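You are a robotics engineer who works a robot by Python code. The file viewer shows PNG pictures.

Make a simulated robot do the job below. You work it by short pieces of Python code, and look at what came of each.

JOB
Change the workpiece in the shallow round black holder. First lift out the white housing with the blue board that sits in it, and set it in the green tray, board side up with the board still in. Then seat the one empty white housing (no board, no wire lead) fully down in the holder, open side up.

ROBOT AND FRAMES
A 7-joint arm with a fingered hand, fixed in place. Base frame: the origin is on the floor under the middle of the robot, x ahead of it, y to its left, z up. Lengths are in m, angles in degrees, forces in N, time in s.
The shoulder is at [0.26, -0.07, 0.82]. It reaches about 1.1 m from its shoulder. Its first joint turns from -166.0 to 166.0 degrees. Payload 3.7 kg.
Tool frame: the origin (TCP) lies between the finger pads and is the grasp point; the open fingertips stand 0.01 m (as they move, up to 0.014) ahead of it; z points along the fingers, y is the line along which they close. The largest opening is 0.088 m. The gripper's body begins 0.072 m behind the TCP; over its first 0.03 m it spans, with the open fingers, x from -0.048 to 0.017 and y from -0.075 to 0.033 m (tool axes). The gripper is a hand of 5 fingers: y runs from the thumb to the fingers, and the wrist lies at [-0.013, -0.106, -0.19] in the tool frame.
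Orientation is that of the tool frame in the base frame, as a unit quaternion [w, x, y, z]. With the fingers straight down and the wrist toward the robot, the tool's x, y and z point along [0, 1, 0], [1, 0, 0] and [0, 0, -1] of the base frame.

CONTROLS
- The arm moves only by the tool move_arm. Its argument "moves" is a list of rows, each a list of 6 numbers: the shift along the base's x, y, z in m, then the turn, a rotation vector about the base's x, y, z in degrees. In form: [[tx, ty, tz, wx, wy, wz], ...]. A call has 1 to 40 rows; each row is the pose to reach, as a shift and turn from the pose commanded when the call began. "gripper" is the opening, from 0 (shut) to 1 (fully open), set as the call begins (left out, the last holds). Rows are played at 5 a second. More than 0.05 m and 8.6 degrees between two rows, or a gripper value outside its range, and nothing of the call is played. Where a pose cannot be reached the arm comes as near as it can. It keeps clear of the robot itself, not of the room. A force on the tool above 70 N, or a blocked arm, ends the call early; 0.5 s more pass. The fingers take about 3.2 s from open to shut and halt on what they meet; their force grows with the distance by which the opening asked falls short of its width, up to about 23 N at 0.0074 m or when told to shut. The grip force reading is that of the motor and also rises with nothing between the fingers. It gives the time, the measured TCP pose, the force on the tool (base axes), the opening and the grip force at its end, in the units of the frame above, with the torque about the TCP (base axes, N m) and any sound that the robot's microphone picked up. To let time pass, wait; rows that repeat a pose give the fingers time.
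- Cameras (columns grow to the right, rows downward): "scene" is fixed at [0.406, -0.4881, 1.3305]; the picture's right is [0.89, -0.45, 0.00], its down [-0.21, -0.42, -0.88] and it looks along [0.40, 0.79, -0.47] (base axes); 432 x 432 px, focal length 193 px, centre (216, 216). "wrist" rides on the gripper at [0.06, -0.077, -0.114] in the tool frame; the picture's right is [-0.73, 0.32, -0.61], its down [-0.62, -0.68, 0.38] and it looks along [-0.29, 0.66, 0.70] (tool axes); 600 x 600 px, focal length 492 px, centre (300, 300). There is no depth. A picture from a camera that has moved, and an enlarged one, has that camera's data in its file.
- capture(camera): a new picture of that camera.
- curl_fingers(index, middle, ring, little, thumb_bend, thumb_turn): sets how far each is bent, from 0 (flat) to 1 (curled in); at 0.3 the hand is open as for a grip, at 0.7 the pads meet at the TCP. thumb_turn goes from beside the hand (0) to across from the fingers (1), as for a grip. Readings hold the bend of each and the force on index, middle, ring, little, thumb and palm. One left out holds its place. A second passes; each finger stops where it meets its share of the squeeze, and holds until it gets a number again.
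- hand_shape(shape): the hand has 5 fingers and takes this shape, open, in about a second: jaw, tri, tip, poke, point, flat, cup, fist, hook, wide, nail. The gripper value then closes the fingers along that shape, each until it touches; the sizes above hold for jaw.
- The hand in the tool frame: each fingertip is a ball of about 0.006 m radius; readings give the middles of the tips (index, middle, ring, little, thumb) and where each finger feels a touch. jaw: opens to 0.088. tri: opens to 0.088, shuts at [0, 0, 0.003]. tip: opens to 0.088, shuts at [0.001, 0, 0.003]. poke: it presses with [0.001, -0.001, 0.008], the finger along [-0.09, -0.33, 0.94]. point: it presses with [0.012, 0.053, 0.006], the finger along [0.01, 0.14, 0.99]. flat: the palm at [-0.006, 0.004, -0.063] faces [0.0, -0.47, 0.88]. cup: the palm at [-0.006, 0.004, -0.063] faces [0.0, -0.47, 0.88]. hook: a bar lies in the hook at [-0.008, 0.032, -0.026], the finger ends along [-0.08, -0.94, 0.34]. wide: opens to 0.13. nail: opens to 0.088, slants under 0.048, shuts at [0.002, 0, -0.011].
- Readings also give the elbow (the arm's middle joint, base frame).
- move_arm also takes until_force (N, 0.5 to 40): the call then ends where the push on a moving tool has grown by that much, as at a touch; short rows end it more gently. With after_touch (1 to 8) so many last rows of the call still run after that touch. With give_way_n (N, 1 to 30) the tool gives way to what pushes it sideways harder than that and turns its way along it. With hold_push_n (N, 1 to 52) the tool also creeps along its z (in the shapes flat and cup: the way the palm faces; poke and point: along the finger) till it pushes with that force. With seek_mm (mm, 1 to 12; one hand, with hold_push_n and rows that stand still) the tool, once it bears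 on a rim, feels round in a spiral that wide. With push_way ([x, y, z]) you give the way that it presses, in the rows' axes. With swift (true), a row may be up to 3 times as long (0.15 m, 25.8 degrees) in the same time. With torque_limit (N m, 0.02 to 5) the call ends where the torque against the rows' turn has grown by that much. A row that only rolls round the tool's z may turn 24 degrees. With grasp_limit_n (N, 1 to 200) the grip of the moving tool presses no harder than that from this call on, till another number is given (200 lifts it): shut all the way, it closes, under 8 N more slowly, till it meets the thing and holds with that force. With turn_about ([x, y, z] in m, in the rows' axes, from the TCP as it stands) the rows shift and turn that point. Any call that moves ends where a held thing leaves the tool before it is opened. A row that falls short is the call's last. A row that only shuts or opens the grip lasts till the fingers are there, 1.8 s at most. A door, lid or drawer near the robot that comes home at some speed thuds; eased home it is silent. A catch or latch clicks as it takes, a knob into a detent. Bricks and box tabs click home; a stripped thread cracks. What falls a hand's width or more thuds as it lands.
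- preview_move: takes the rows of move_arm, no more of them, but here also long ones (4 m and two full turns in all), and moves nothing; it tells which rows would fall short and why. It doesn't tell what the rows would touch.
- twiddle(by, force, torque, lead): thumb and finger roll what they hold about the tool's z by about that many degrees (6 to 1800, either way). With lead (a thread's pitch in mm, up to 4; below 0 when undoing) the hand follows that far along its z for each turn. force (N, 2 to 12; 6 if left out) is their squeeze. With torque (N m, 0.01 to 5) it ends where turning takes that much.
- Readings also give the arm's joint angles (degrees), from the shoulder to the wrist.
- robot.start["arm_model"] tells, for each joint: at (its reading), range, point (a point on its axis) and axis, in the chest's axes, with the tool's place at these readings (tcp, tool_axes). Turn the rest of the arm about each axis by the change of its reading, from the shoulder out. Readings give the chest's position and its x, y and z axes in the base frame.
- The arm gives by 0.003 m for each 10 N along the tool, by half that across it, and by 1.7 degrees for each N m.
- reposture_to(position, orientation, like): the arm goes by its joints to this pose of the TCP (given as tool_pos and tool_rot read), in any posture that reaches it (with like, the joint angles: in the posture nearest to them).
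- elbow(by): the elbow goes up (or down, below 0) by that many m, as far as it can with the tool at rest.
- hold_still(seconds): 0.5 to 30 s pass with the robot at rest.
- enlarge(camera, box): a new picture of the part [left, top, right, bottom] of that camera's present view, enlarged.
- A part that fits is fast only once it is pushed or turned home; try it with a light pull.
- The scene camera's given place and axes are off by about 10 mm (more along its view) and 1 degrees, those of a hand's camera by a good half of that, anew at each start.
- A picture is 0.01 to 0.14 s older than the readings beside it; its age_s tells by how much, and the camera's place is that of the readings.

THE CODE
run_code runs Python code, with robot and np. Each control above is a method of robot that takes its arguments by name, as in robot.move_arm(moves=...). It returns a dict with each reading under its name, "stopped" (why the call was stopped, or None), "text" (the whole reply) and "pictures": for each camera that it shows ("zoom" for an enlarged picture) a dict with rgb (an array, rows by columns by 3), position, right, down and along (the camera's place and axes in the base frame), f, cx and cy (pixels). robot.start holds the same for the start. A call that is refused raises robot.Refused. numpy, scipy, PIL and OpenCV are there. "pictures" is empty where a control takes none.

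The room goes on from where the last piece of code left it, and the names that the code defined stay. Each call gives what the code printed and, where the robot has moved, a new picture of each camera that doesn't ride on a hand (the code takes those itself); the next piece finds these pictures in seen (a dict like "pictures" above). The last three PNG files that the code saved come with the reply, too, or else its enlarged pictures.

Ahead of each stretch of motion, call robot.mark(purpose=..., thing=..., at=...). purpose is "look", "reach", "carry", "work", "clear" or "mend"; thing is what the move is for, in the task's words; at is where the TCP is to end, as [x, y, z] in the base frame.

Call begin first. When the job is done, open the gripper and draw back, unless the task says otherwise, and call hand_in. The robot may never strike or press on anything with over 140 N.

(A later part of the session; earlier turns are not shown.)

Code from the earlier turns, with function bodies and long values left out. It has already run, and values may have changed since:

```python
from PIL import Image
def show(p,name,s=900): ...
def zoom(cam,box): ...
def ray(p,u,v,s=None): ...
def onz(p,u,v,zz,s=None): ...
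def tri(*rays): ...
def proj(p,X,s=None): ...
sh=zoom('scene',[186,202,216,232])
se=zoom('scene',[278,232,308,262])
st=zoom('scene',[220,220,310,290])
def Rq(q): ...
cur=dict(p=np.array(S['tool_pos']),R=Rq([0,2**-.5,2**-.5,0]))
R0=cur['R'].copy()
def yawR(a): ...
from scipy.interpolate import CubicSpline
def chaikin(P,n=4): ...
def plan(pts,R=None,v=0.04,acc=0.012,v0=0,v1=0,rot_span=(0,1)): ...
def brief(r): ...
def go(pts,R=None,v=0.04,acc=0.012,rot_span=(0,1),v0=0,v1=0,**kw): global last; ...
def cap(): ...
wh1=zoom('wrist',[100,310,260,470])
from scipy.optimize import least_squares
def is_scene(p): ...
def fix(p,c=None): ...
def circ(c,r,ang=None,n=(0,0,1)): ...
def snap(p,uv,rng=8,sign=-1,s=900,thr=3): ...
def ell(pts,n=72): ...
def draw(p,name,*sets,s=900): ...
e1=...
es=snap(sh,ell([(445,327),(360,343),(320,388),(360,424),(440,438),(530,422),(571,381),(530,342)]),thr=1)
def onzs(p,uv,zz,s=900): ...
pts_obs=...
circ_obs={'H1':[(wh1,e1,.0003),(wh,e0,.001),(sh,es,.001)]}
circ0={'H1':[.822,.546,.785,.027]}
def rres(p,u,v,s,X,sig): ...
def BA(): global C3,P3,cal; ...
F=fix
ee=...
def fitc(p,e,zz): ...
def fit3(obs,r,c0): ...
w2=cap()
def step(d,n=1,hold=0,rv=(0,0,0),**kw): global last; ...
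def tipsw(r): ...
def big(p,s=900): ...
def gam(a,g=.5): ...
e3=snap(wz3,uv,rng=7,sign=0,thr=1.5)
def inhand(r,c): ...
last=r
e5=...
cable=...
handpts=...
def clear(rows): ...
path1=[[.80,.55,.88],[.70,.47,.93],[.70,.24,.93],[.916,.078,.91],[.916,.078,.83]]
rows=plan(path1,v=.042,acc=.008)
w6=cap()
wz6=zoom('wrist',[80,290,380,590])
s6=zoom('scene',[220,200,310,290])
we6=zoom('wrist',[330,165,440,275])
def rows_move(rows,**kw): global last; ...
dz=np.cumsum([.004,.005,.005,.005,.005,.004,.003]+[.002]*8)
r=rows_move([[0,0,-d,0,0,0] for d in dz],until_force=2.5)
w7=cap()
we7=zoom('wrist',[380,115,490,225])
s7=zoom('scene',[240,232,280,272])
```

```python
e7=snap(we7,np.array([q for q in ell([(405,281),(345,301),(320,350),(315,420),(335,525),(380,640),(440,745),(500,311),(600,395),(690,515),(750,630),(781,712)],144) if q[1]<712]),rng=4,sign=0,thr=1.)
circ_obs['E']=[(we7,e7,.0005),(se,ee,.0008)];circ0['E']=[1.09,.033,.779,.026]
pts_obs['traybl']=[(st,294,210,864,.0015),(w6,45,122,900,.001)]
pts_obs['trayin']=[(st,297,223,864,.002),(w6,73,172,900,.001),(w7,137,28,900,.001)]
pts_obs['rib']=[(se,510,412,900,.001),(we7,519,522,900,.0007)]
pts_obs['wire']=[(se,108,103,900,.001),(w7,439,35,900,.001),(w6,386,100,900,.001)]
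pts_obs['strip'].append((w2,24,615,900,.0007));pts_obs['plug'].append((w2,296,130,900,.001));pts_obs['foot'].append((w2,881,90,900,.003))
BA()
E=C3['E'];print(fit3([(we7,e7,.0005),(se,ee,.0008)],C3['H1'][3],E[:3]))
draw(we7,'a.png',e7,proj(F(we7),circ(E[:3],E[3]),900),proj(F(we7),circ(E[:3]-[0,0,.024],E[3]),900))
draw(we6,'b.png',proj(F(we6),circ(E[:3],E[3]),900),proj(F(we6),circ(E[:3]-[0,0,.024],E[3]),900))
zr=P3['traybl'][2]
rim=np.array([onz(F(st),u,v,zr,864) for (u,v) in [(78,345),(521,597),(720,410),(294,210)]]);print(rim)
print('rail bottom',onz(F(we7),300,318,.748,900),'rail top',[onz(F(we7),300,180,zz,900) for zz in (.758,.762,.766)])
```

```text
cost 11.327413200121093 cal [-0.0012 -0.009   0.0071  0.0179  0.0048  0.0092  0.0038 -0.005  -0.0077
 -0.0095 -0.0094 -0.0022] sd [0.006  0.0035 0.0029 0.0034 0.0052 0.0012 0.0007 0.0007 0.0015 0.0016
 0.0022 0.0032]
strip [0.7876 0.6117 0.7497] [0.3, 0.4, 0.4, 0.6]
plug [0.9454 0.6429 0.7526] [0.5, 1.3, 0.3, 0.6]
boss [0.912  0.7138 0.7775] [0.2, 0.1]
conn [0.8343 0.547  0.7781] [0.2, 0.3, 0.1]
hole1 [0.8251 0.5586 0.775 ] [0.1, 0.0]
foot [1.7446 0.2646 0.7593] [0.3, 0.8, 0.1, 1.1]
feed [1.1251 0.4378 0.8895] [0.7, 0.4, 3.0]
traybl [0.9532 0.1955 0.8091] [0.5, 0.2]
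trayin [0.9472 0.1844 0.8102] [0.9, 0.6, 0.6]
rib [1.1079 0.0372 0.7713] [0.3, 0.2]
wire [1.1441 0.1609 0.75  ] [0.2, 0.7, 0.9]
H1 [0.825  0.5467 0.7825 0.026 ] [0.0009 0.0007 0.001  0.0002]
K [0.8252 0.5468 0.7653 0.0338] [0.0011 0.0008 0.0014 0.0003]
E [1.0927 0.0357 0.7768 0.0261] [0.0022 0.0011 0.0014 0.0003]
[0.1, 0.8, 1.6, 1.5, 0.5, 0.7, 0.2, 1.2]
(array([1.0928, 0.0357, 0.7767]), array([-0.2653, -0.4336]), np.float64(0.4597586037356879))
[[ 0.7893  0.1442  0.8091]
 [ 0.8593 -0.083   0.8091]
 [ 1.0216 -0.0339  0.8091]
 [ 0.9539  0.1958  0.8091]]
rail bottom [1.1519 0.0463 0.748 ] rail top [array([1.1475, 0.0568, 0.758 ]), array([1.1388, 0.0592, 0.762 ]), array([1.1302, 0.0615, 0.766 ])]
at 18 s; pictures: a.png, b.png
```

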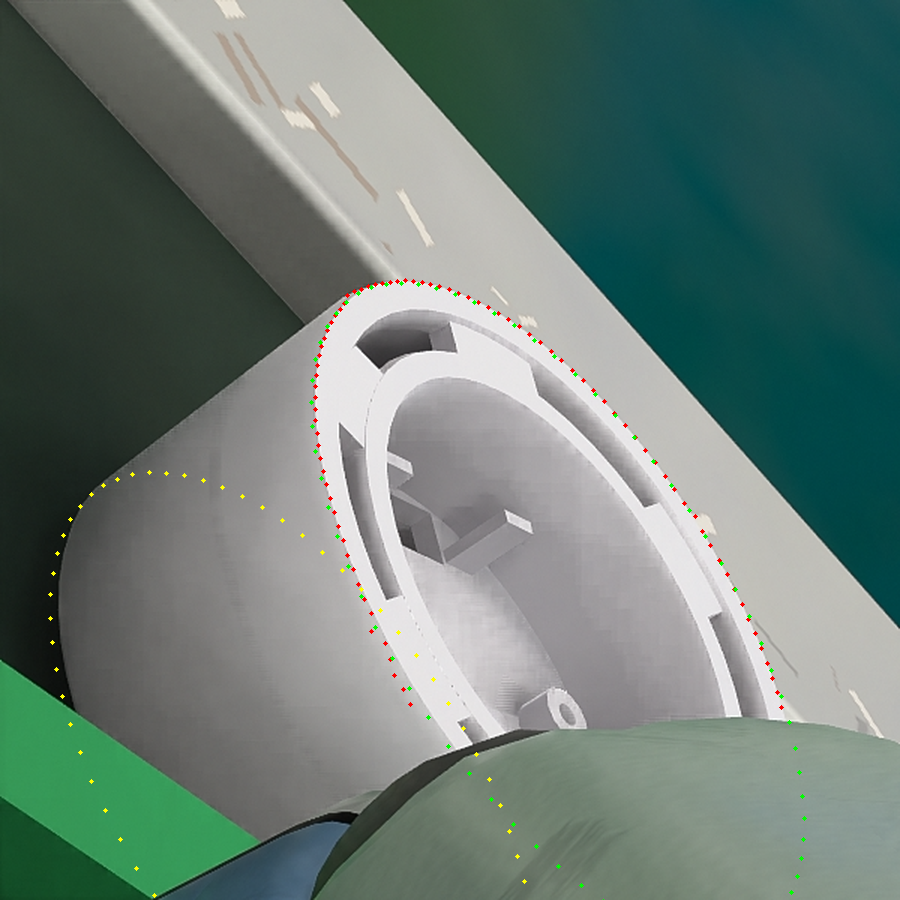

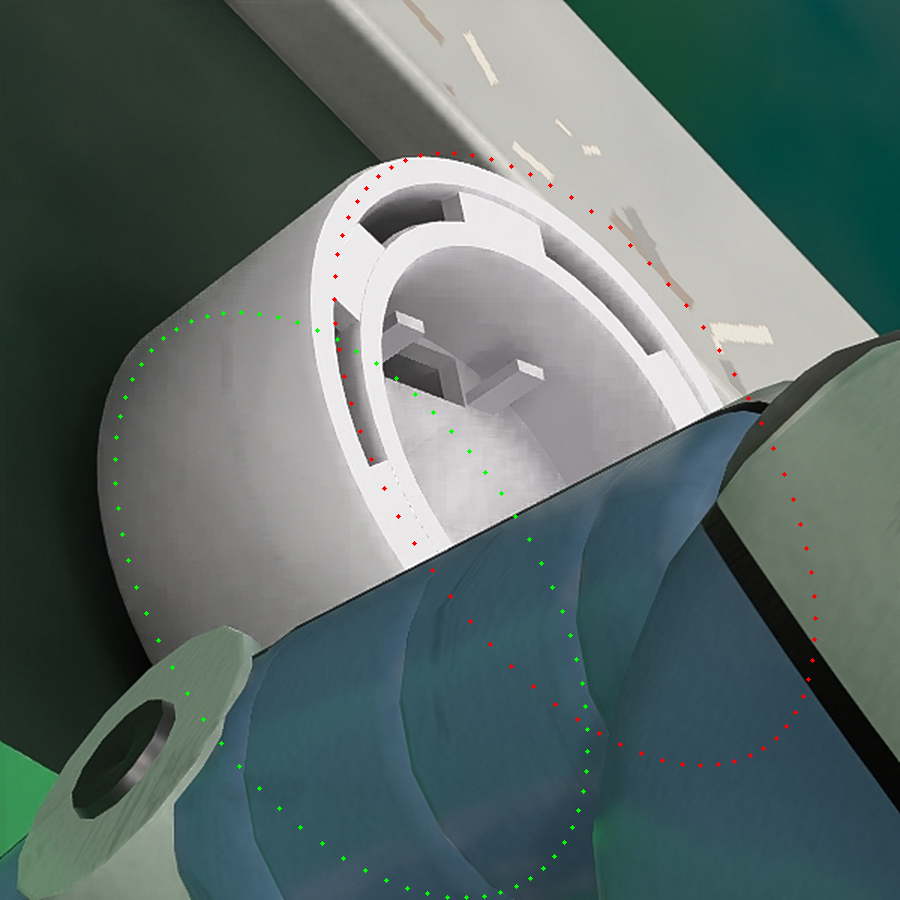

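```python
robot.mark(purpose='clear',thing='white housing with the blue board, in the green tray',at=[0.917,0.078,0.83])
r=step([0,0,0],hold=3,gripper=0.8)
s8=zoom('scene',[240,232,280,272]);show(s8,'a.png')
if max(r['finger forces'])<0.5 and r['width']>0.06:
    robot.mark(purpose='reach',thing='empty white housing',at=[1.093,0.039,0.773])
    p=cur['p'].copy()
    r=go([p+[0,0,.04],p+[0.01,0,.088],[1.088,.039,.865],[1.093,.039,.825],[1.093,.039,.802]],v=.032,acc=.008)
    r9=r;w9=cap()
    wz9=zoom('wrist',[110,290,390,570])
    draw(wz9,'b.png',proj(F(wz9),circ(E[:3],E[3]),900))
    s9=zoom('scene',[240,205,312,277]);show(s9,'c.png')
```

```text
clock: 20.6
tool_pos: [0.9167, 0.079, 0.7762]
tool_rot: [-0.001, 0.707, 0.707, -0.001]
contact_force: [0.4, -0.6, 0.0]
mean force: [-0.08, -0.02, 0.45]
torque: [0.01, 0.0, -0.04]
width: 0.0711
gripper_force: 0.0
shape: jaw
bend: [0.38, 0.38, 0.38, 0.41, 0.38, 0.98]
finger forces: [0.0, 0.0, 0.0, 0.0, 0.0, 0.0]
fingertips: [[0.0041, 0.0408, 0.0026], [-0.0091, 0.0408, 0.003], [-0.0227, 0.0423, -0.0002], [-0.0358, 0.039, -0.0117], [0.0008, -0.0423, 0.0026]]
joint angles: [-25.1, 26.1, -14.3, 108.2, -12.6, 10.6, 25.9]
elbow: [0.4848, 0.0241, 1.2177]
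joints allow a turn about the tool's z of: [180.0, -210.0]
chest position: [0.2611, 0.0011, 0.8204]
chest axes: [[1.0, 0.0, -0.0012], [0.0, 1.0, 0.0], [0.0012, 0.0, 1.0]]
clock: 23.8
tool_pos: [1.0931, 0.0391, 0.8015]
tool_rot: [-0.001, 0.707, 0.707, -0.001]
contact_force: [-0.4, 0.1, -0.4]
torque: [0.04, -0.01, 0.01]
width: 0.0711
gripper_force: 0.1
shape: jaw
bend: [0.38, 0.38, 0.38, 0.41, 0.38, 0.98]
finger forces: [0.1, 0.1, 0.1, 0.0, 0.1, 0.0]
fingertips: [[0.0041, 0.0408, 0.0026], [-0.0091, 0.0408, 0.003], [-0.0227, 0.0423, -0.0002], [-0.0358, 0.039, -0.0117], [0.0008, -0.0423, 0.0026]]
joint angles: [-9.6, 42.1, -3.6, 74.1, -5.1, 27.2, 11.5]
elbow: [0.5978, -0.014, 1.1379]
joints allow a turn about the tool's z of: [100.0, -100.0]
chest position: [0.2616, 0.0015, 0.8194]
chest axes: [[1.0, 0.0, -0.0014], [0.0, 1.0, 0.0001], [0.0014, -0.0001, 1.0]]
at 24 s; pictures: scene, a.png, b.png, c.png
```

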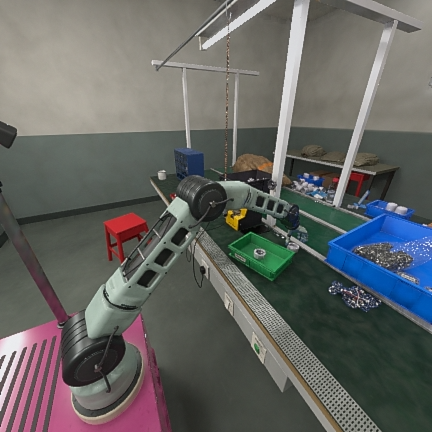

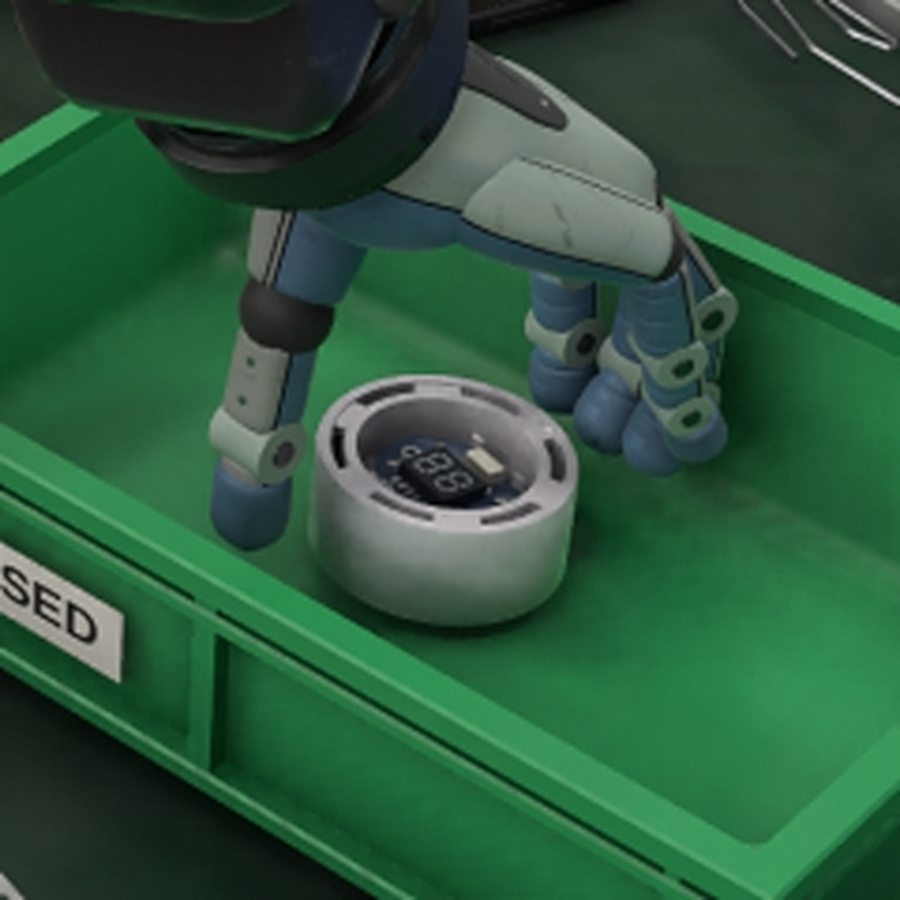

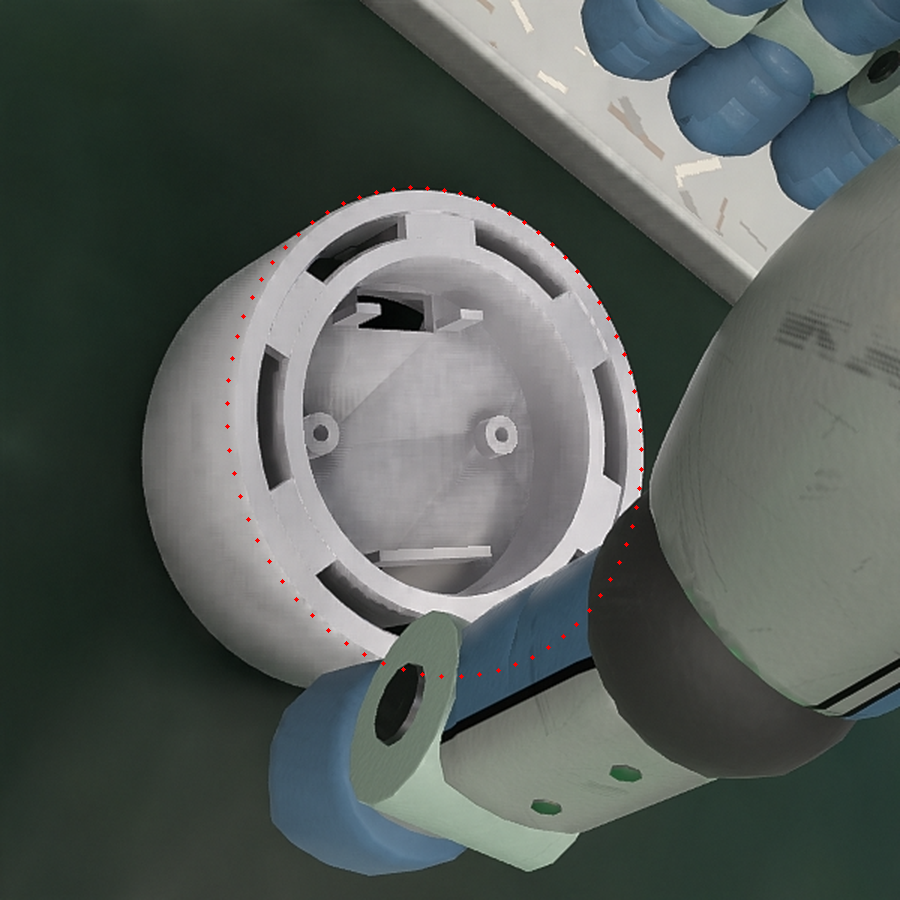

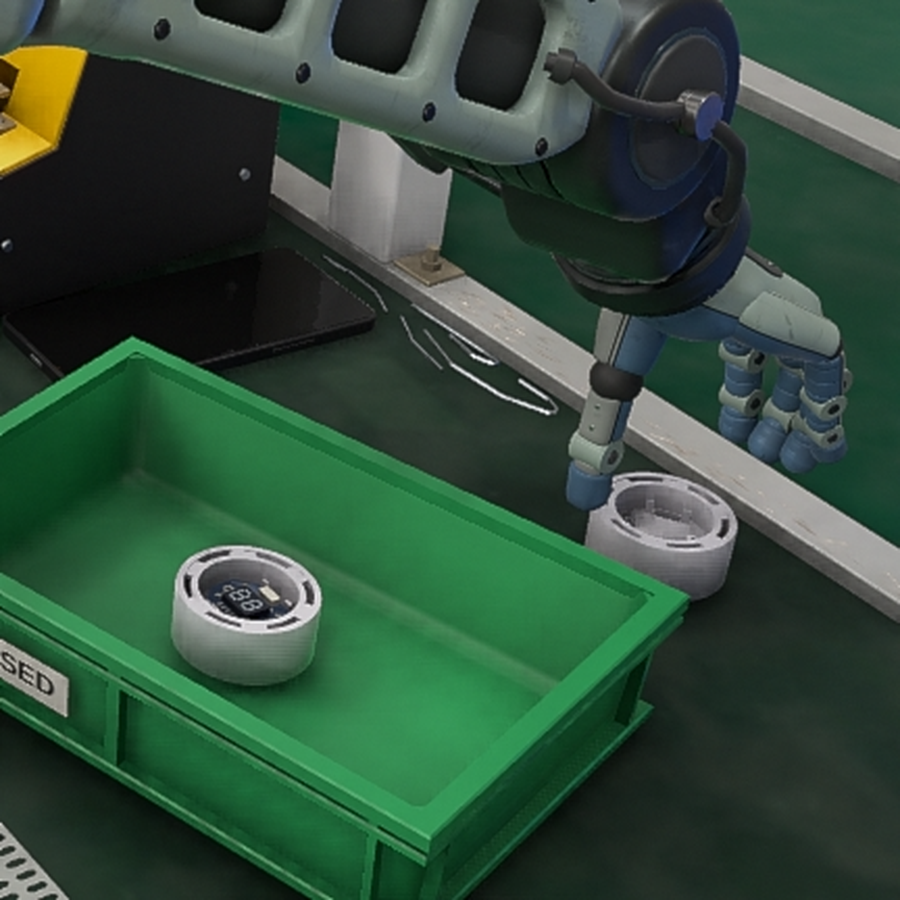

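```python
cur['p']=np.array(last['tool_pos'])
G2=np.array([1.0928,0.0388,0.7728])
robot.mark(purpose='reach',thing='empty white housing',at=G2.tolist())
r=go([G2],v=.012,acc=.004)
if not r['stopped'] and max(r['finger forces'])<.5 and np.linalg.norm(np.array(r['tool_pos'])-G2)<.0025:
    r=step([0,0,0],hold=6,gripper=0.45,grasp_limit_n=10)
r10=r
wz10=zoom('wrist',[140,300,400,560]);draw(wz10,'a.png',proj(F(wz10),circ(E[:3],E[3]),900),e3)
s10=zoom('scene',[278,228,312,262]);draw(s10,'b.png',proj(F(s10),circ(E[:3],E[3]),900))
```

```text
clock: 25.2
tool_pos: [1.0937, 0.0388, 0.7732]
tool_rot: [-0.001, 0.707, 0.707, -0.001]
contact_force: [-0.2, -0.3, -0.3]
torque: [0.04, -0.01, -0.01]
width: 0.0711
gripper_force: 0.0
shape: jaw
bend: [0.38, 0.38, 0.38, 0.41, 0.38, 0.98]
finger forces: [0.0, 0.0, 0.0, 0.0, 0.0, 0.0]
fingertips: [[0.0041, 0.0408, 0.0026], [-0.0091, 0.0408, 0.003], [-0.0227, 0.0423, -0.0002], [-0.0358, 0.039, -0.0117], [0.0008, -0.0423, 0.0026]]
joint angles: [-9.8, 43.5, -3.9, 75.8, -5.1, 24.2, 11.9]
elbow: [0.6082, -0.0136, 1.1331]
joints allow a turn about the tool's z of: [100.0, -100.0]
chest position: [0.2616, 0.0016, 0.8194]
chest axes: [[1.0, 0.0, -0.0014], [0.0, 1.0, 0.0001], [0.0014, -0.0001, 1.0]]
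clock: 27.4
tool_pos: [1.0938, 0.0386, 0.7732]
tool_rot: [-0.001, 0.707, 0.707, -0.001]
contact_force: [0.2, 0.7, 0.5]
mean force: [-0.19, -0.14, -0.08]
torque: [-0.02, 0.0, 0.0]
width: 0.045
gripper_force: 9.6
shape: jaw
bend: [0.5, 0.49, 0.55, 0.55, 0.5, 1.0]
finger forces: [4.7, 4.1, 1.0, 0.0, 9.9, 0.1]
fingertips: [[0.0046, 0.0277, 0.0032], [-0.0093, 0.0291, 0.0025], [-0.0238, 0.0228, 0.0], [-0.0358, 0.0236, -0.01], [-0.0001, -0.0316, 0.0017]]
touch: [[0.0027, 0.0253, 0.0025], [-0.0084, 0.0247, 0.0027], [-0.0213, 0.0202, 0.0001], -, [-0.001, -0.027, 0.0029]]
joint angles: [-9.8, 43.5, -3.9, 75.7, -5.1, 24.2, 11.9]
elbow: [0.6083, -0.0098, 1.1316]
joints allow a turn about the tool's z of: [100.0, -100.0]
chest position: [0.2616, 0.0015, 0.8194]
chest axes: [[1.0, 0.0, -0.0014], [0.0, 1.0, 0.0001], [0.0014, -0.0001, 1.0]]
at 27 s; pictures: scene, a.png, b.png
```

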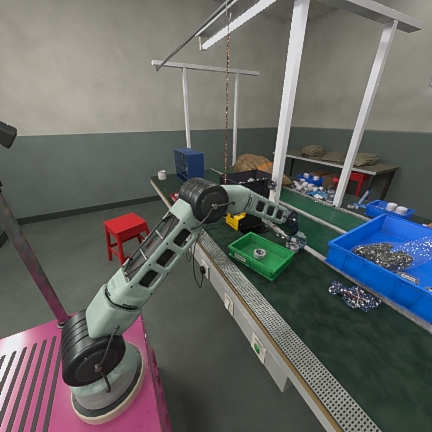

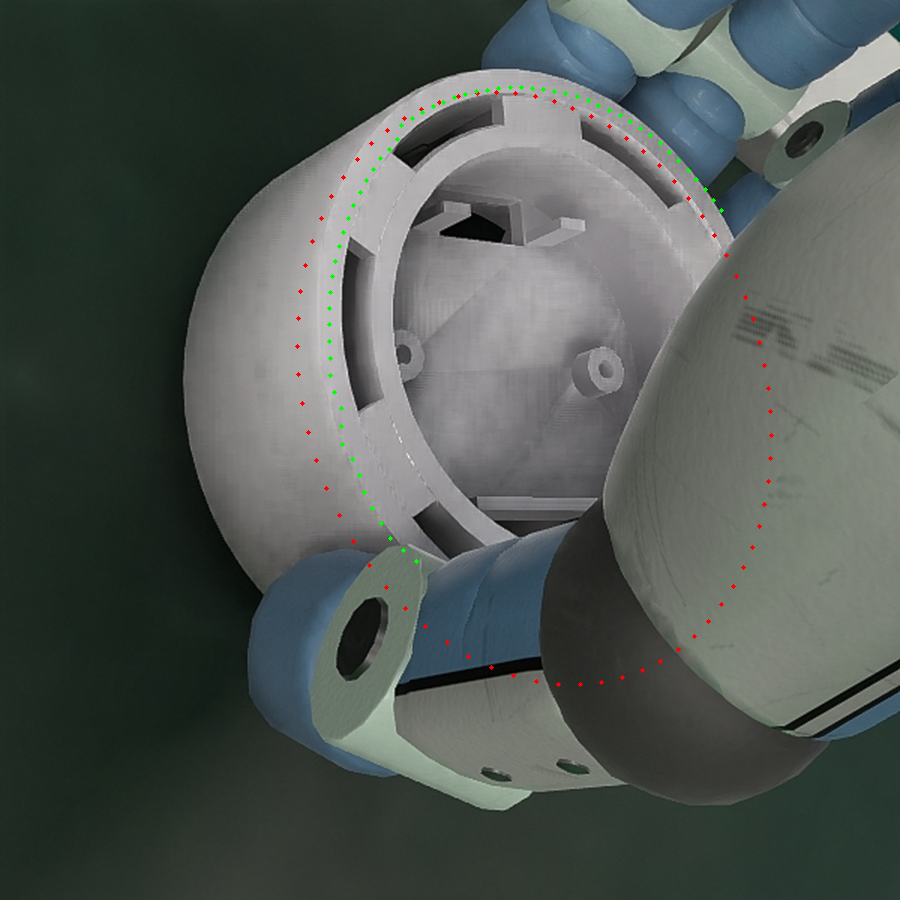

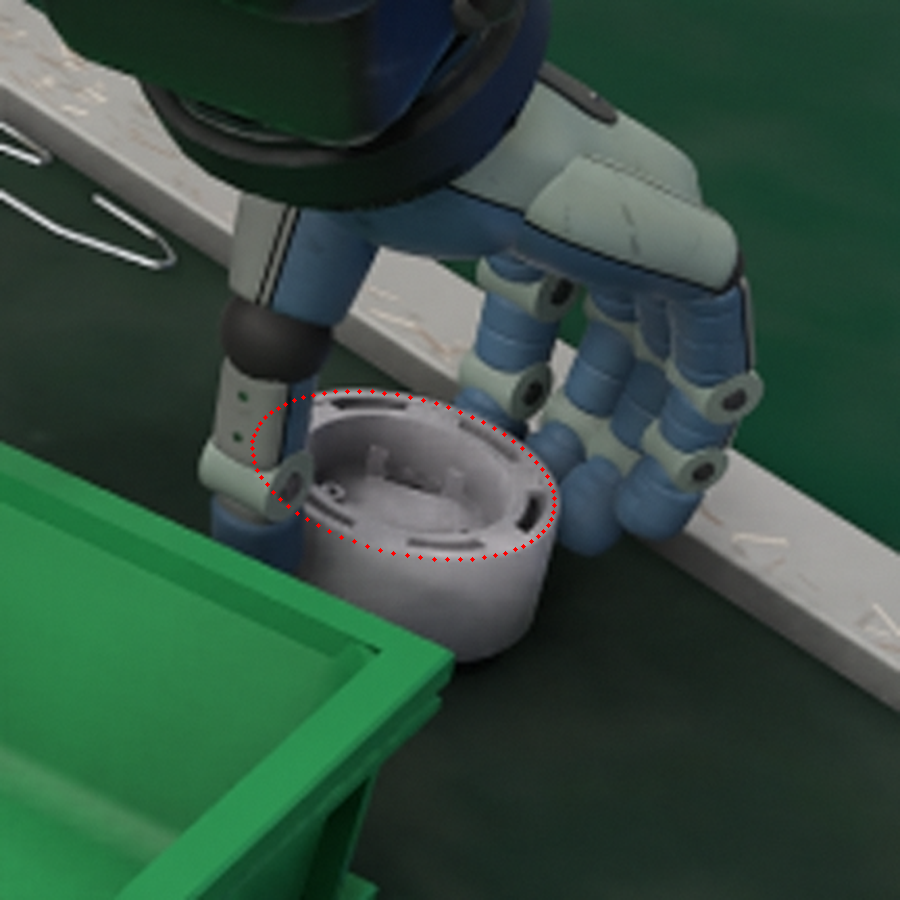

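```python
cur['p']=np.array(last['tool_pos']);p=cur['p'].copy()
K=C3['K'];H=C3['H1']
path2=[p+[0,0,.05],p+[-.005,.003,.125],[.70,.22,.93],[.70,.47,.93],[.824,.549,.885],[.8245,.5495,.835],[.8245,.5495,.803]]
rows=plan(path2,v=.042,acc=.007);print(len(rows),clear(rows))
assert clear(rows)>.05
robot.mark(purpose='carry',thing='empty white housing, to the holder',at=[0.8245,0.5495,0.778])
r=go(path2,v=.042,acc=.007);r11=r
wz11=zoom('wrist',[100,290,380,570]);draw(wz11,'a.png',proj(F(wz11),circ(K[:3],K[3]),900))
wz11b=zoom('wrist',[140,300,400,560]);draw(wz11b,'b.png',e3)
s11=zoom('scene',[186,198,216,228]);Image.fromarray(gam(big(s11),.6)).save('c.png')
```

```text
29 0.07108091830343122
clock: 34.2
tool_pos: [0.8228, 0.5487, 0.8029]
tool_rot: [0.0, 0.707, 0.707, -0.001]
contact_force: [0.0, 0.1, -0.1]
torque: [0.0, 0.02, 0.0]
width: 0.045
gripper_force: 10.2
shape: jaw
bend: [0.5, 0.49, 0.54, 0.55, 0.5, 1.0]
finger forces: [5.0, 4.0, 0.9, 0.0, 9.7, 0.0]
fingertips: [[0.0046, 0.0277, 0.0032], [-0.0093, 0.0291, 0.0025], [-0.0229, 0.024, -0.0002], [-0.0358, 0.0236, -0.01], [0.0001, -0.0297, 0.0018]]
touch: [[0.0044, 0.0249, 0.0031], [-0.0089, 0.024, 0.0028], [-0.0199, 0.0203, 0.0008], -, [-0.0007, -0.0255, 0.0031]]
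joint angles: [-56.3, 45.5, -6.3, 67.7, -33.3, 48.2, 71.3]
elbow: [0.4623, 0.2289, 1.1176]
joints allow a turn about the tool's z of: [60.0, -140.0]
chest position: [0.2606, 0.0005, 0.8198]
chest axes: [[1.0, 0.0, -0.0011], [0.0, 1.0, -0.0009], [0.0011, 0.0009, 1.0]]
at 34 s; pictures: scene, a.png, b.png, c.png
```

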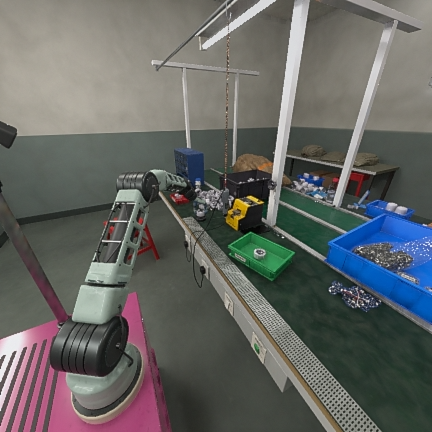

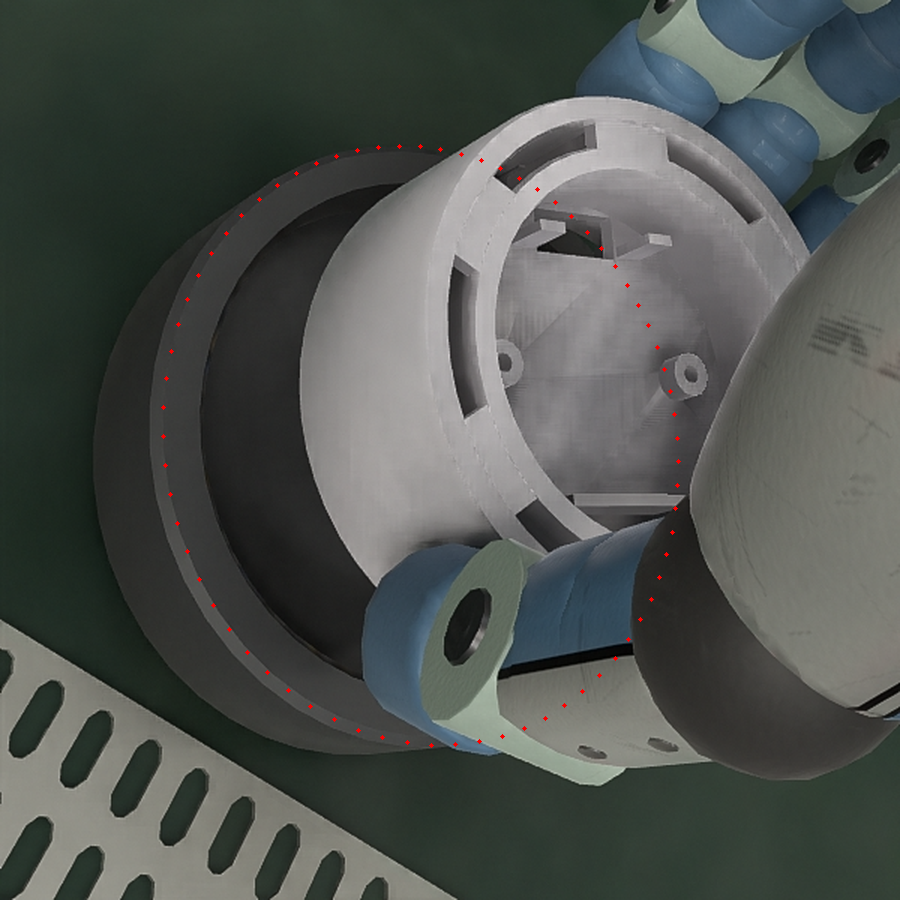

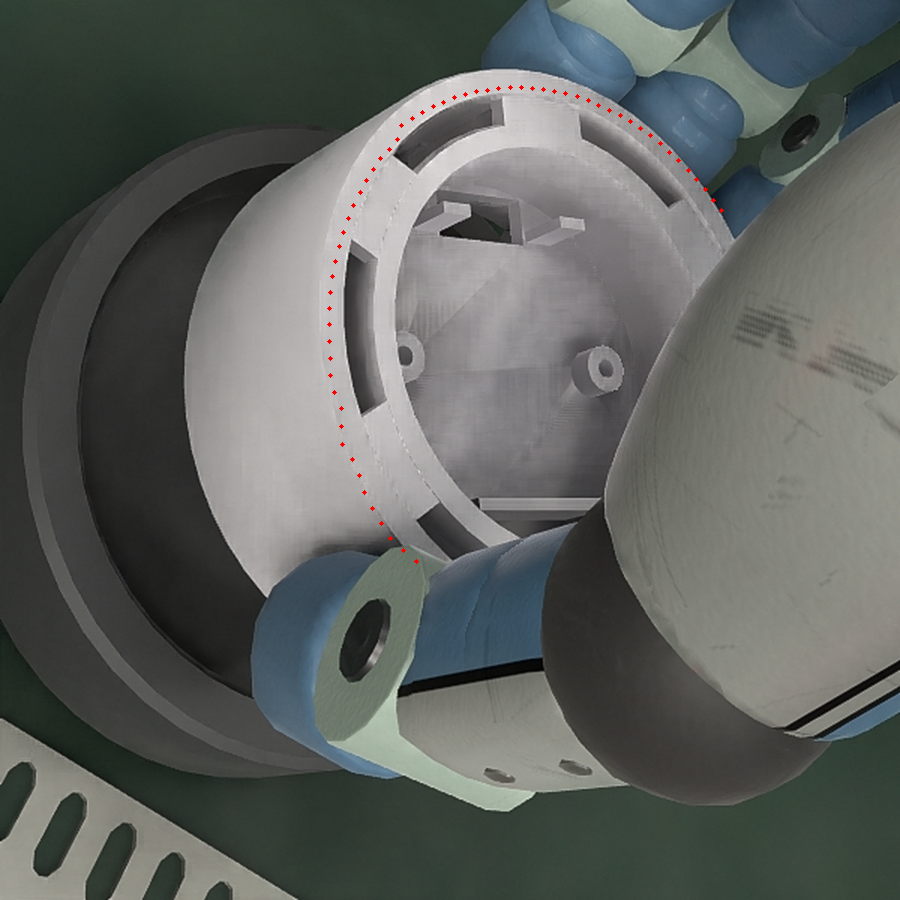

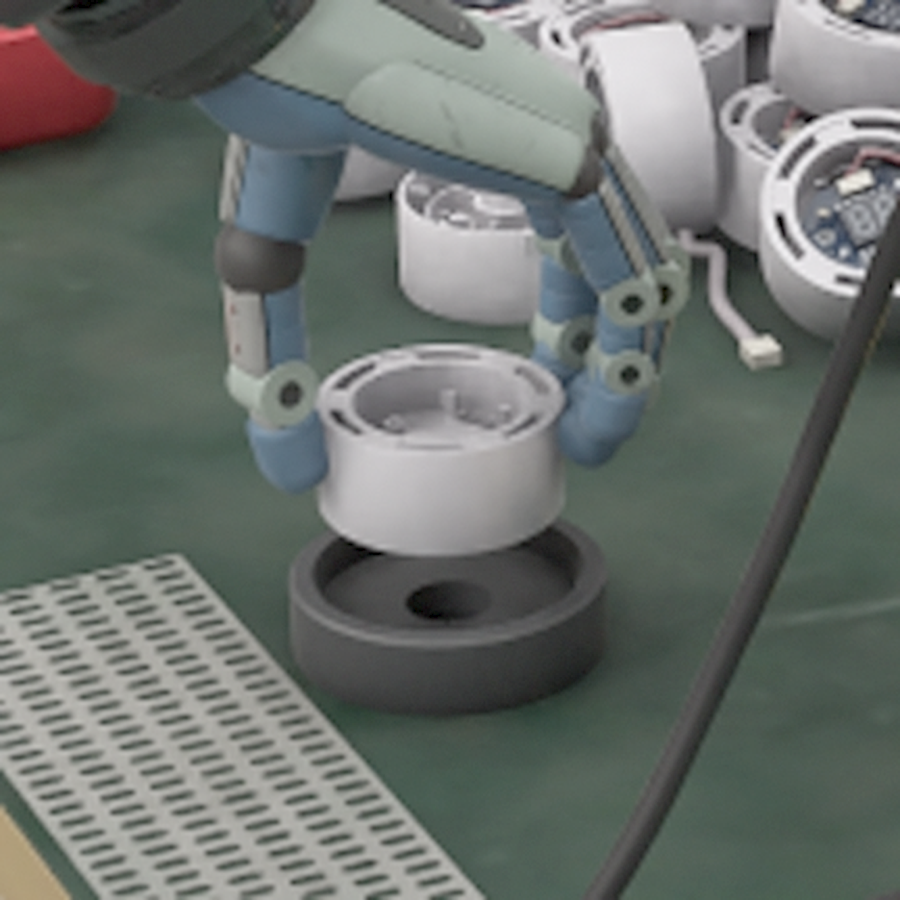

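```python
def poly(pts,n=60):
    pts=np.array(pts,float);s=np.r_[0,np.cumsum(np.linalg.norm(np.diff(pts,axis=0),axis=1))]
    return CubicSpline(s,pts)(np.linspace(0,s[-1],n))
wt_=snap(wz11,poly([(800,240),(760,180),(700,127),(610,97),(540,112),(480,160),(440,235),(425,330),(437,420),(470,500)]),rng=4,sign=0,thr=.8)
wb_=snap(wz11,poly([(375,205),(335,253),(308,320),(300,390),(312,465),(340,530),(372,579)]),rng=4,sign=0,thr=3)
wk_=snap(wz11,poly([(395,184),(330,198),(270,240),(222,315),(202,415),(215,510),(255,592),(305,648),(355,677)]),rng=4,sign=0,thr=.8)
st_=snap(s11,ell([(440,344),(360,358),(316,402),(360,438),(435,451),(525,434),(565,394),(525,358)]),rng=5,sign=0,thr=1)
sb_=snap(s11,poly([(328,520),(360,542),(400,552),(445,555),(490,549),(530,535),(558,514)]),rng=6,sign=0,thr=3)
sk_=snap(s11,poly([(332,544),(315,575),(335,605),(390,626),(450,629),(520,617),(565,593),(581,565),(560,535)]),rng=6,sign=0,thr=.4)
def cres(q,e,c,r,n):
    k=q['rgb'].shape[1]/900
    uv=proj(q,circ(c,r,np.arange(0,361,1.),n=n),900)
    a=uv[:-1];t=np.diff(uv,axis=0);t/=np.linalg.norm(t,axis=1)[:,None]
    i=np.argmin(np.linalg.norm(e[:,None]-a[None],axis=2),1);d=e-a[i]
    return (d[:,0]*t[i,1]-d[:,1]*t[i,0])*k/q['f']*((np.array(c)-q['position'])@q['along'])
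def model(x):
    n=np.r_[x[3:5],1];n/=np.linalg.norm(n)
    qw=F(wz11);qw['position']=qw['position']+x[7:10]
    qs=F(s11);qs['position']=qs['position']+x[10:13]
    return n,qw,qs
def f(x):
    n,qw,qs=model(x);c=x[:3];h=x[5];ri=x[6]
    R=[(cres(qw,wt_,c,.026,n),.0002),(cres(qw,wb_,c-n*h,.026,n),.0002),(cres(qw,wk_,K[:3],ri,(0,0,1)),.0002),
       (cres(qs,st_,c,.026,n),.0005),(cres(qs,sb_,c-n*h,.026,n),.0005),(cres(qs,sk_,K[:3],ri,(0,0,1)),.0005)]
    return np.concatenate([a/s*np.sqrt(8/len(a)) for a,s in R]+[x[7:13]/.0012,[(h-.024)/.001]])
sol=least_squares(f,np.r_[.823,.546,.808,0,0,.024,.028,np.zeros(6)],x_scale=1e-3,diff_step=None)
x=sol.x;n,qw,qs=model(x);print(x,sol.cost);print(np.sqrt(np.diag(np.linalg.inv(sol.jac.T@sol.jac))))
bot=x[:3]-n*x[5];print('tilt',np.degrees(x[3:5]),'bottom',bot,'to holder',K[:3]-bot)
draw(wz11,'a.png',np.r_[wt_,wb_,wk_],proj(qw,np.r_[circ(x[:3],.026,n=n),circ(bot,.026,n=n),circ(K[:3],x[6])],900))
draw(s11,'b.png',np.r_[st_,sb_,sk_],proj(qs,np.r_[circ(x[:3],.026,n=n),circ(bot,.026,n=n),circ(K[:3],x[6])],900))
```

```text
[ 0.8247  0.5463  0.8062  0.0067 -0.0126  0.024   0.029  -0.     -0.0005
  0.0011  0.0002 -0.0006 -0.001 ] 10.451271884413163
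[0.0002 0.0002 0.0003 0.0068 0.0062 0.0003 0.0002 0.0003 0.0003 0.0006
 0.0005 0.001  0.0006]
tilt [ 0.3857 -0.7243] bottom [0.8246 0.5466 0.7822] to holder [ 0.0006  0.0003 -0.0168]
at 34 s; pictures: a.png, b.png
```

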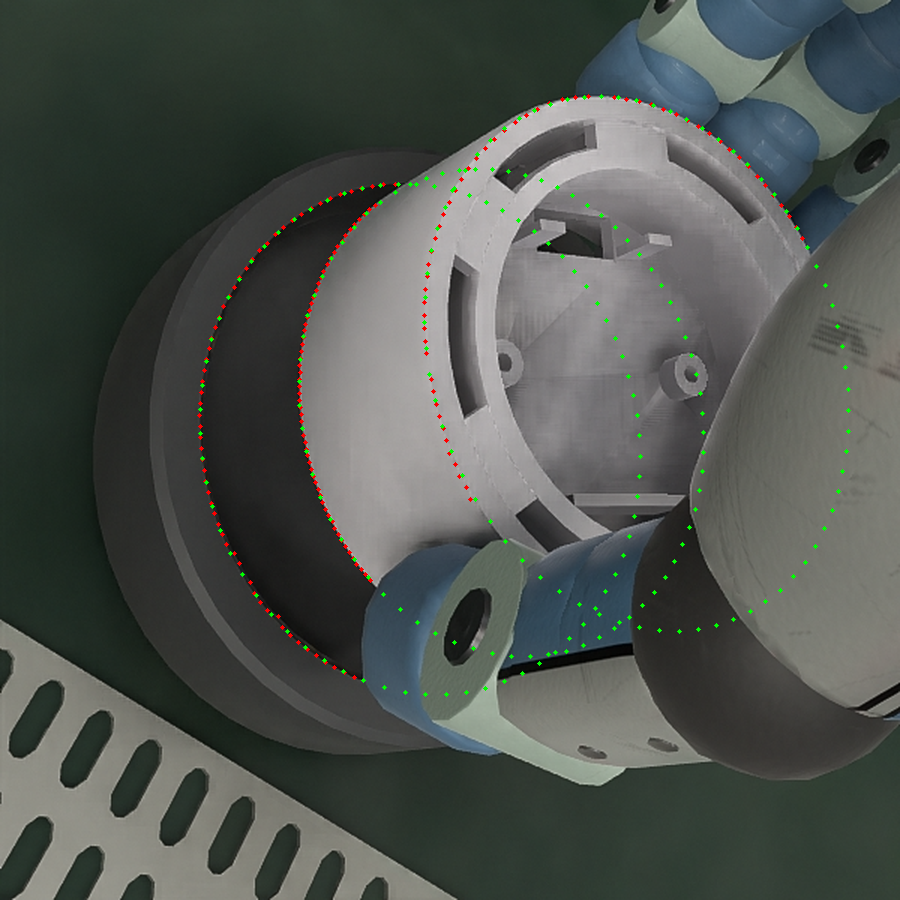

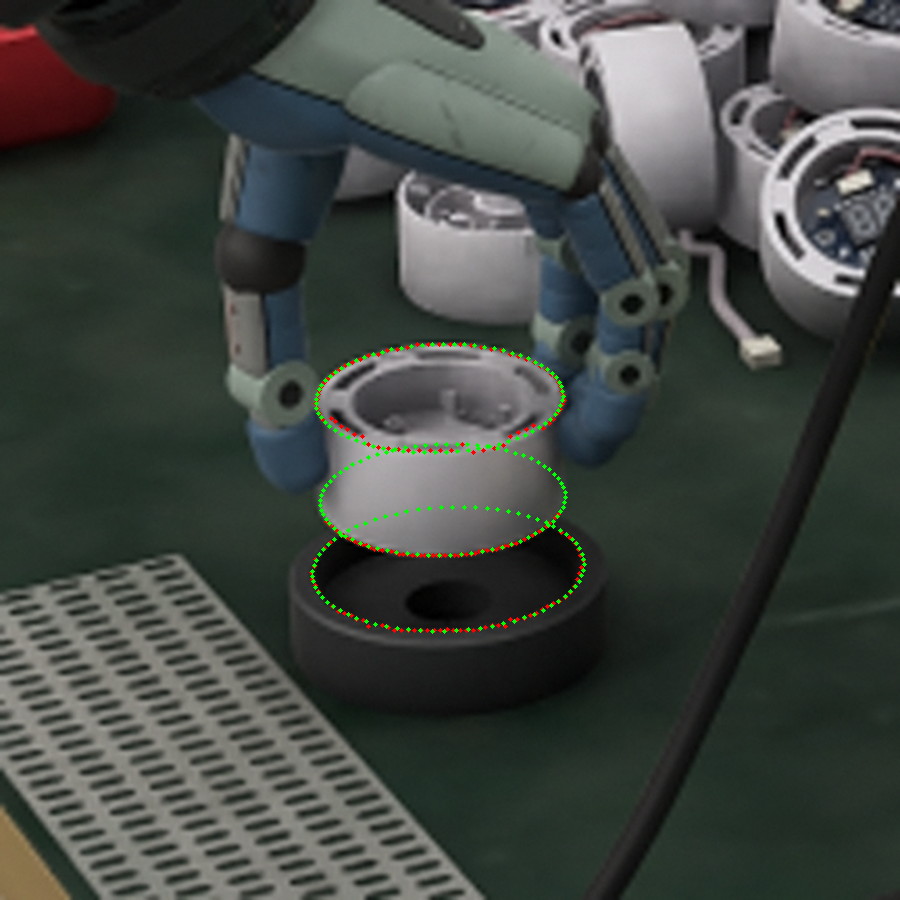

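```python
robot.mark(purpose='carry',thing='empty white housing, seated in the holder',at=[0.8234,0.549,0.779])
dz=np.cumsum([.003,.004,.004,.003]+[.002]*8)
r=rows_move([[.0005,.0002,-d,0,0,0] for d in dz],until_force=4);r12=r
wz12=zoom('wrist',[140,300,400,560]);draw(wz12,'a.png',proj(F(wz12),circ(H[:3],H[3]),900),proj(F(wz12),circ(K[:3],K[3]),900))
s12=zoom('scene',[186,202,216,232]);draw(s12,'b.png',es)
```

```text
clock: 37.1
tool_pos: [0.8235, 0.5497, 0.7787]
tool_rot: [0.0, 0.707, 0.707, -0.001]
contact_force: [0.1, 0.6, 1.1]
torque: [0.0, 0.01, 0.0]
width: 0.0451
gripper_force: 9.9
shape: jaw
bend: [0.5, 0.49, 0.55, 0.55, 0.51, 1.0]
finger forces: [4.8, 4.3, 1.4, 0.1, 10.0, 0.0]
fingertips: [[0.0046, 0.0277, 0.0032], [-0.0093, 0.0291, 0.0025], [-0.0228, 0.0239, 0.0005], [-0.0358, 0.0236, -0.01], [0.0009, -0.0317, 0.002]]
touch: [[0.0033, 0.0249, 0.0024], [-0.0096, 0.0252, 0.004], [-0.02, 0.0194, -0.0004], -, [0.0003, -0.0268, 0.0031]]
joint angles: [-56.8, 46.9, -7.0, 68.7, -33.8, 46.1, 72.8]
elbow: [0.4648, 0.2379, 1.1095]
joints allow a turn about the tool's z of: [60.0, -140.0]
chest position: [0.2606, 0.0005, 0.8198]
chest axes: [[1.0, 0.0, -0.0011], [0.0, 1.0, -0.0009], [0.0011, 0.0009, 1.0]]
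stopped in row 12: the force on the tool changed by as much as was asked; the commanded pose now lies on the row's line, as far along as the tool got
at 37 s; pictures: scene, a.png, b.png
```

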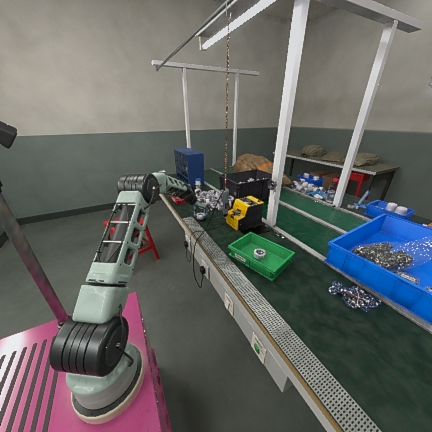

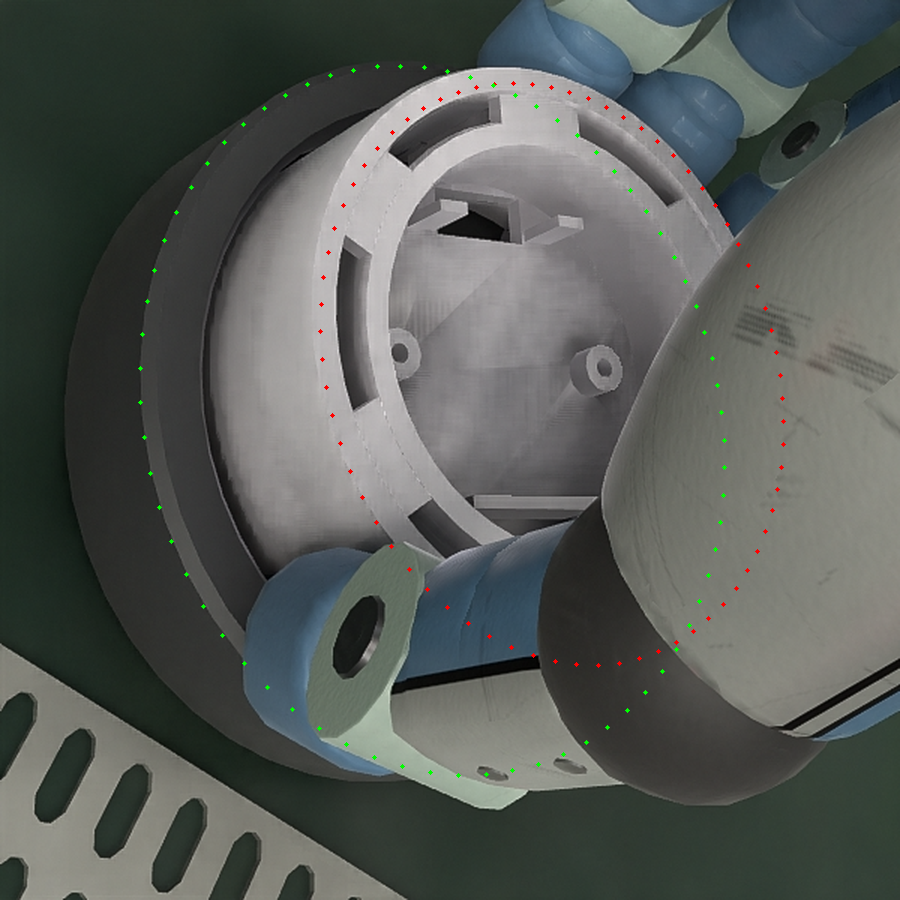

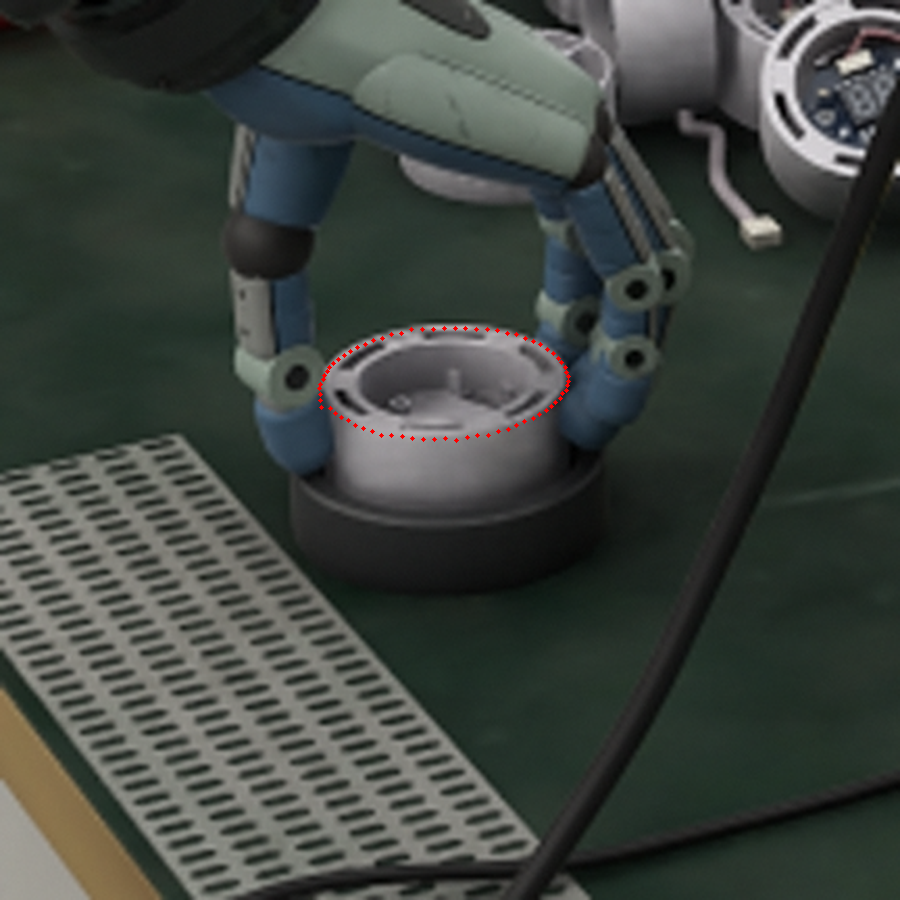

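```python
robot.mark(purpose='clear',thing='empty white housing, seated in the holder',at=[0.76,0.548,0.91])
r=step([0,0,0],hold=1,gripper=0.85)
assert max(r['finger forces'])<0.5 and r['width']>0.062
p=np.array(r['tool_pos']);cur['p']=p.copy()
r=go([p+[0,0,.04],p+[0,0,.07],[.76,.548,.91]],v=.03,acc=.007,gripper=1.0);r13=r
w13=cap();u,v=proj(F(w13),H[:3]-[0,0,.012])
wz13=zoom('wrist',[int(u-80),int(v-80),int(u+80),int(v+80)])
e13=snap(wz13,proj(F(wz13),circ(H[:3],H[3]),900),rng=16,thr=2)
s13=zoom('scene',[186,202,216,232]);es13=snap(s13,es,rng=7,thr=1)
print('now',fit3([(wz13,e13,.0003),(s13,es13,.0006)],H[3],H[:3]))
print('first',fit3([(wh1,e1,.0003),(sh,es,.0006)],H[3],H[:3]))
draw(wz13,'a.png',e13,proj(F(wz13),circ(K[:3],K[3]),900));draw(s13,'b.png',es)
s14=zoom('scene',[160,160,310,310]);show(s14,'c.png')
```

```text
clock: 38.5
tool_pos: [0.8235, 0.5497, 0.7785]
tool_rot: [0.0, 0.707, 0.707, -0.001]
contact_force: [-0.3, 0.0, -0.1]
mean force: [0.01, -0.1, 0.18]
torque: [0.01, 0.04, 0.01]
width: 0.0752
gripper_force: 0.1
shape: jaw
bend: [0.36, 0.36, 0.36, 0.39, 0.36, 0.98]
finger forces: [0.0, 0.0, 0.0, 0.0, 0.0, 0.1]
fingertips: [[0.005, 0.0432, 0.003], [-0.0087, 0.0438, 0.0031], [-0.0229, 0.0438, 0.0], [-0.0358, 0.0409, -0.0128], [-0.0004, -0.044, 0.0032]]
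joint angles: [-56.7, 46.9, -7.0, 68.7, -33.8, 46.1, 72.8]
elbow: [0.4648, 0.2379, 1.1095]
joints allow a turn about the tool's z of: [60.0, -140.0]
chest position: [0.2606, 0.0006, 0.8198]
chest axes: [[1.0, 0.0, -0.0011], [0.0, 1.0, -0.0009], [0.0011, 0.0009, 1.0]]
clock: 40.9
tool_pos: [0.76, 0.5487, 0.9115]
tool_rot: [0.0, 0.707, 0.707, -0.001]
contact_force: [-0.8, -0.9, 0.5]
torque: [0.03, -0.02, 0.03]
width: 0.0817
gripper_force: 0.1
shape: jaw
bend: [0.3, 0.3, 0.3, 0.3, 0.34, 0.97]
finger forces: [0.1, 0.0, 0.1, 0.0, 0.1, 0.0]
fingertips: [[0.0048, 0.0493, 0.0018], [-0.0092, 0.0495, 0.003], [-0.0225, 0.0499, -0.0009], [-0.0362, 0.048, -0.0161], [0.0004, -0.05, 0.0012]]
joint angles: [-60.3, 36.8, -5.9, 68.5, -32.1, 57.1, 69.7]
elbow: [0.4214, 0.2, 1.1691]
joints allow a turn about the tool's z of: [60.0, -150.0]
chest position: [0.2606, 0.0005, 0.8198]
chest axes: [[1.0, 0.0, -0.0011], [0.0, 1.0, -0.0008], [0.0011, 0.0008, 1.0]]
now (array([0.8247, 0.5478, 0.7826]), array([-0.2083, -0.5331]), np.float64(0.7360739956448705))
first (array([0.8249, 0.5467, 0.7825]), array([-0.0161, -0.5547]), np.float64(0.6571913124271623))
at 42 s; pictures: scene, a.png, b.png, c.png
```

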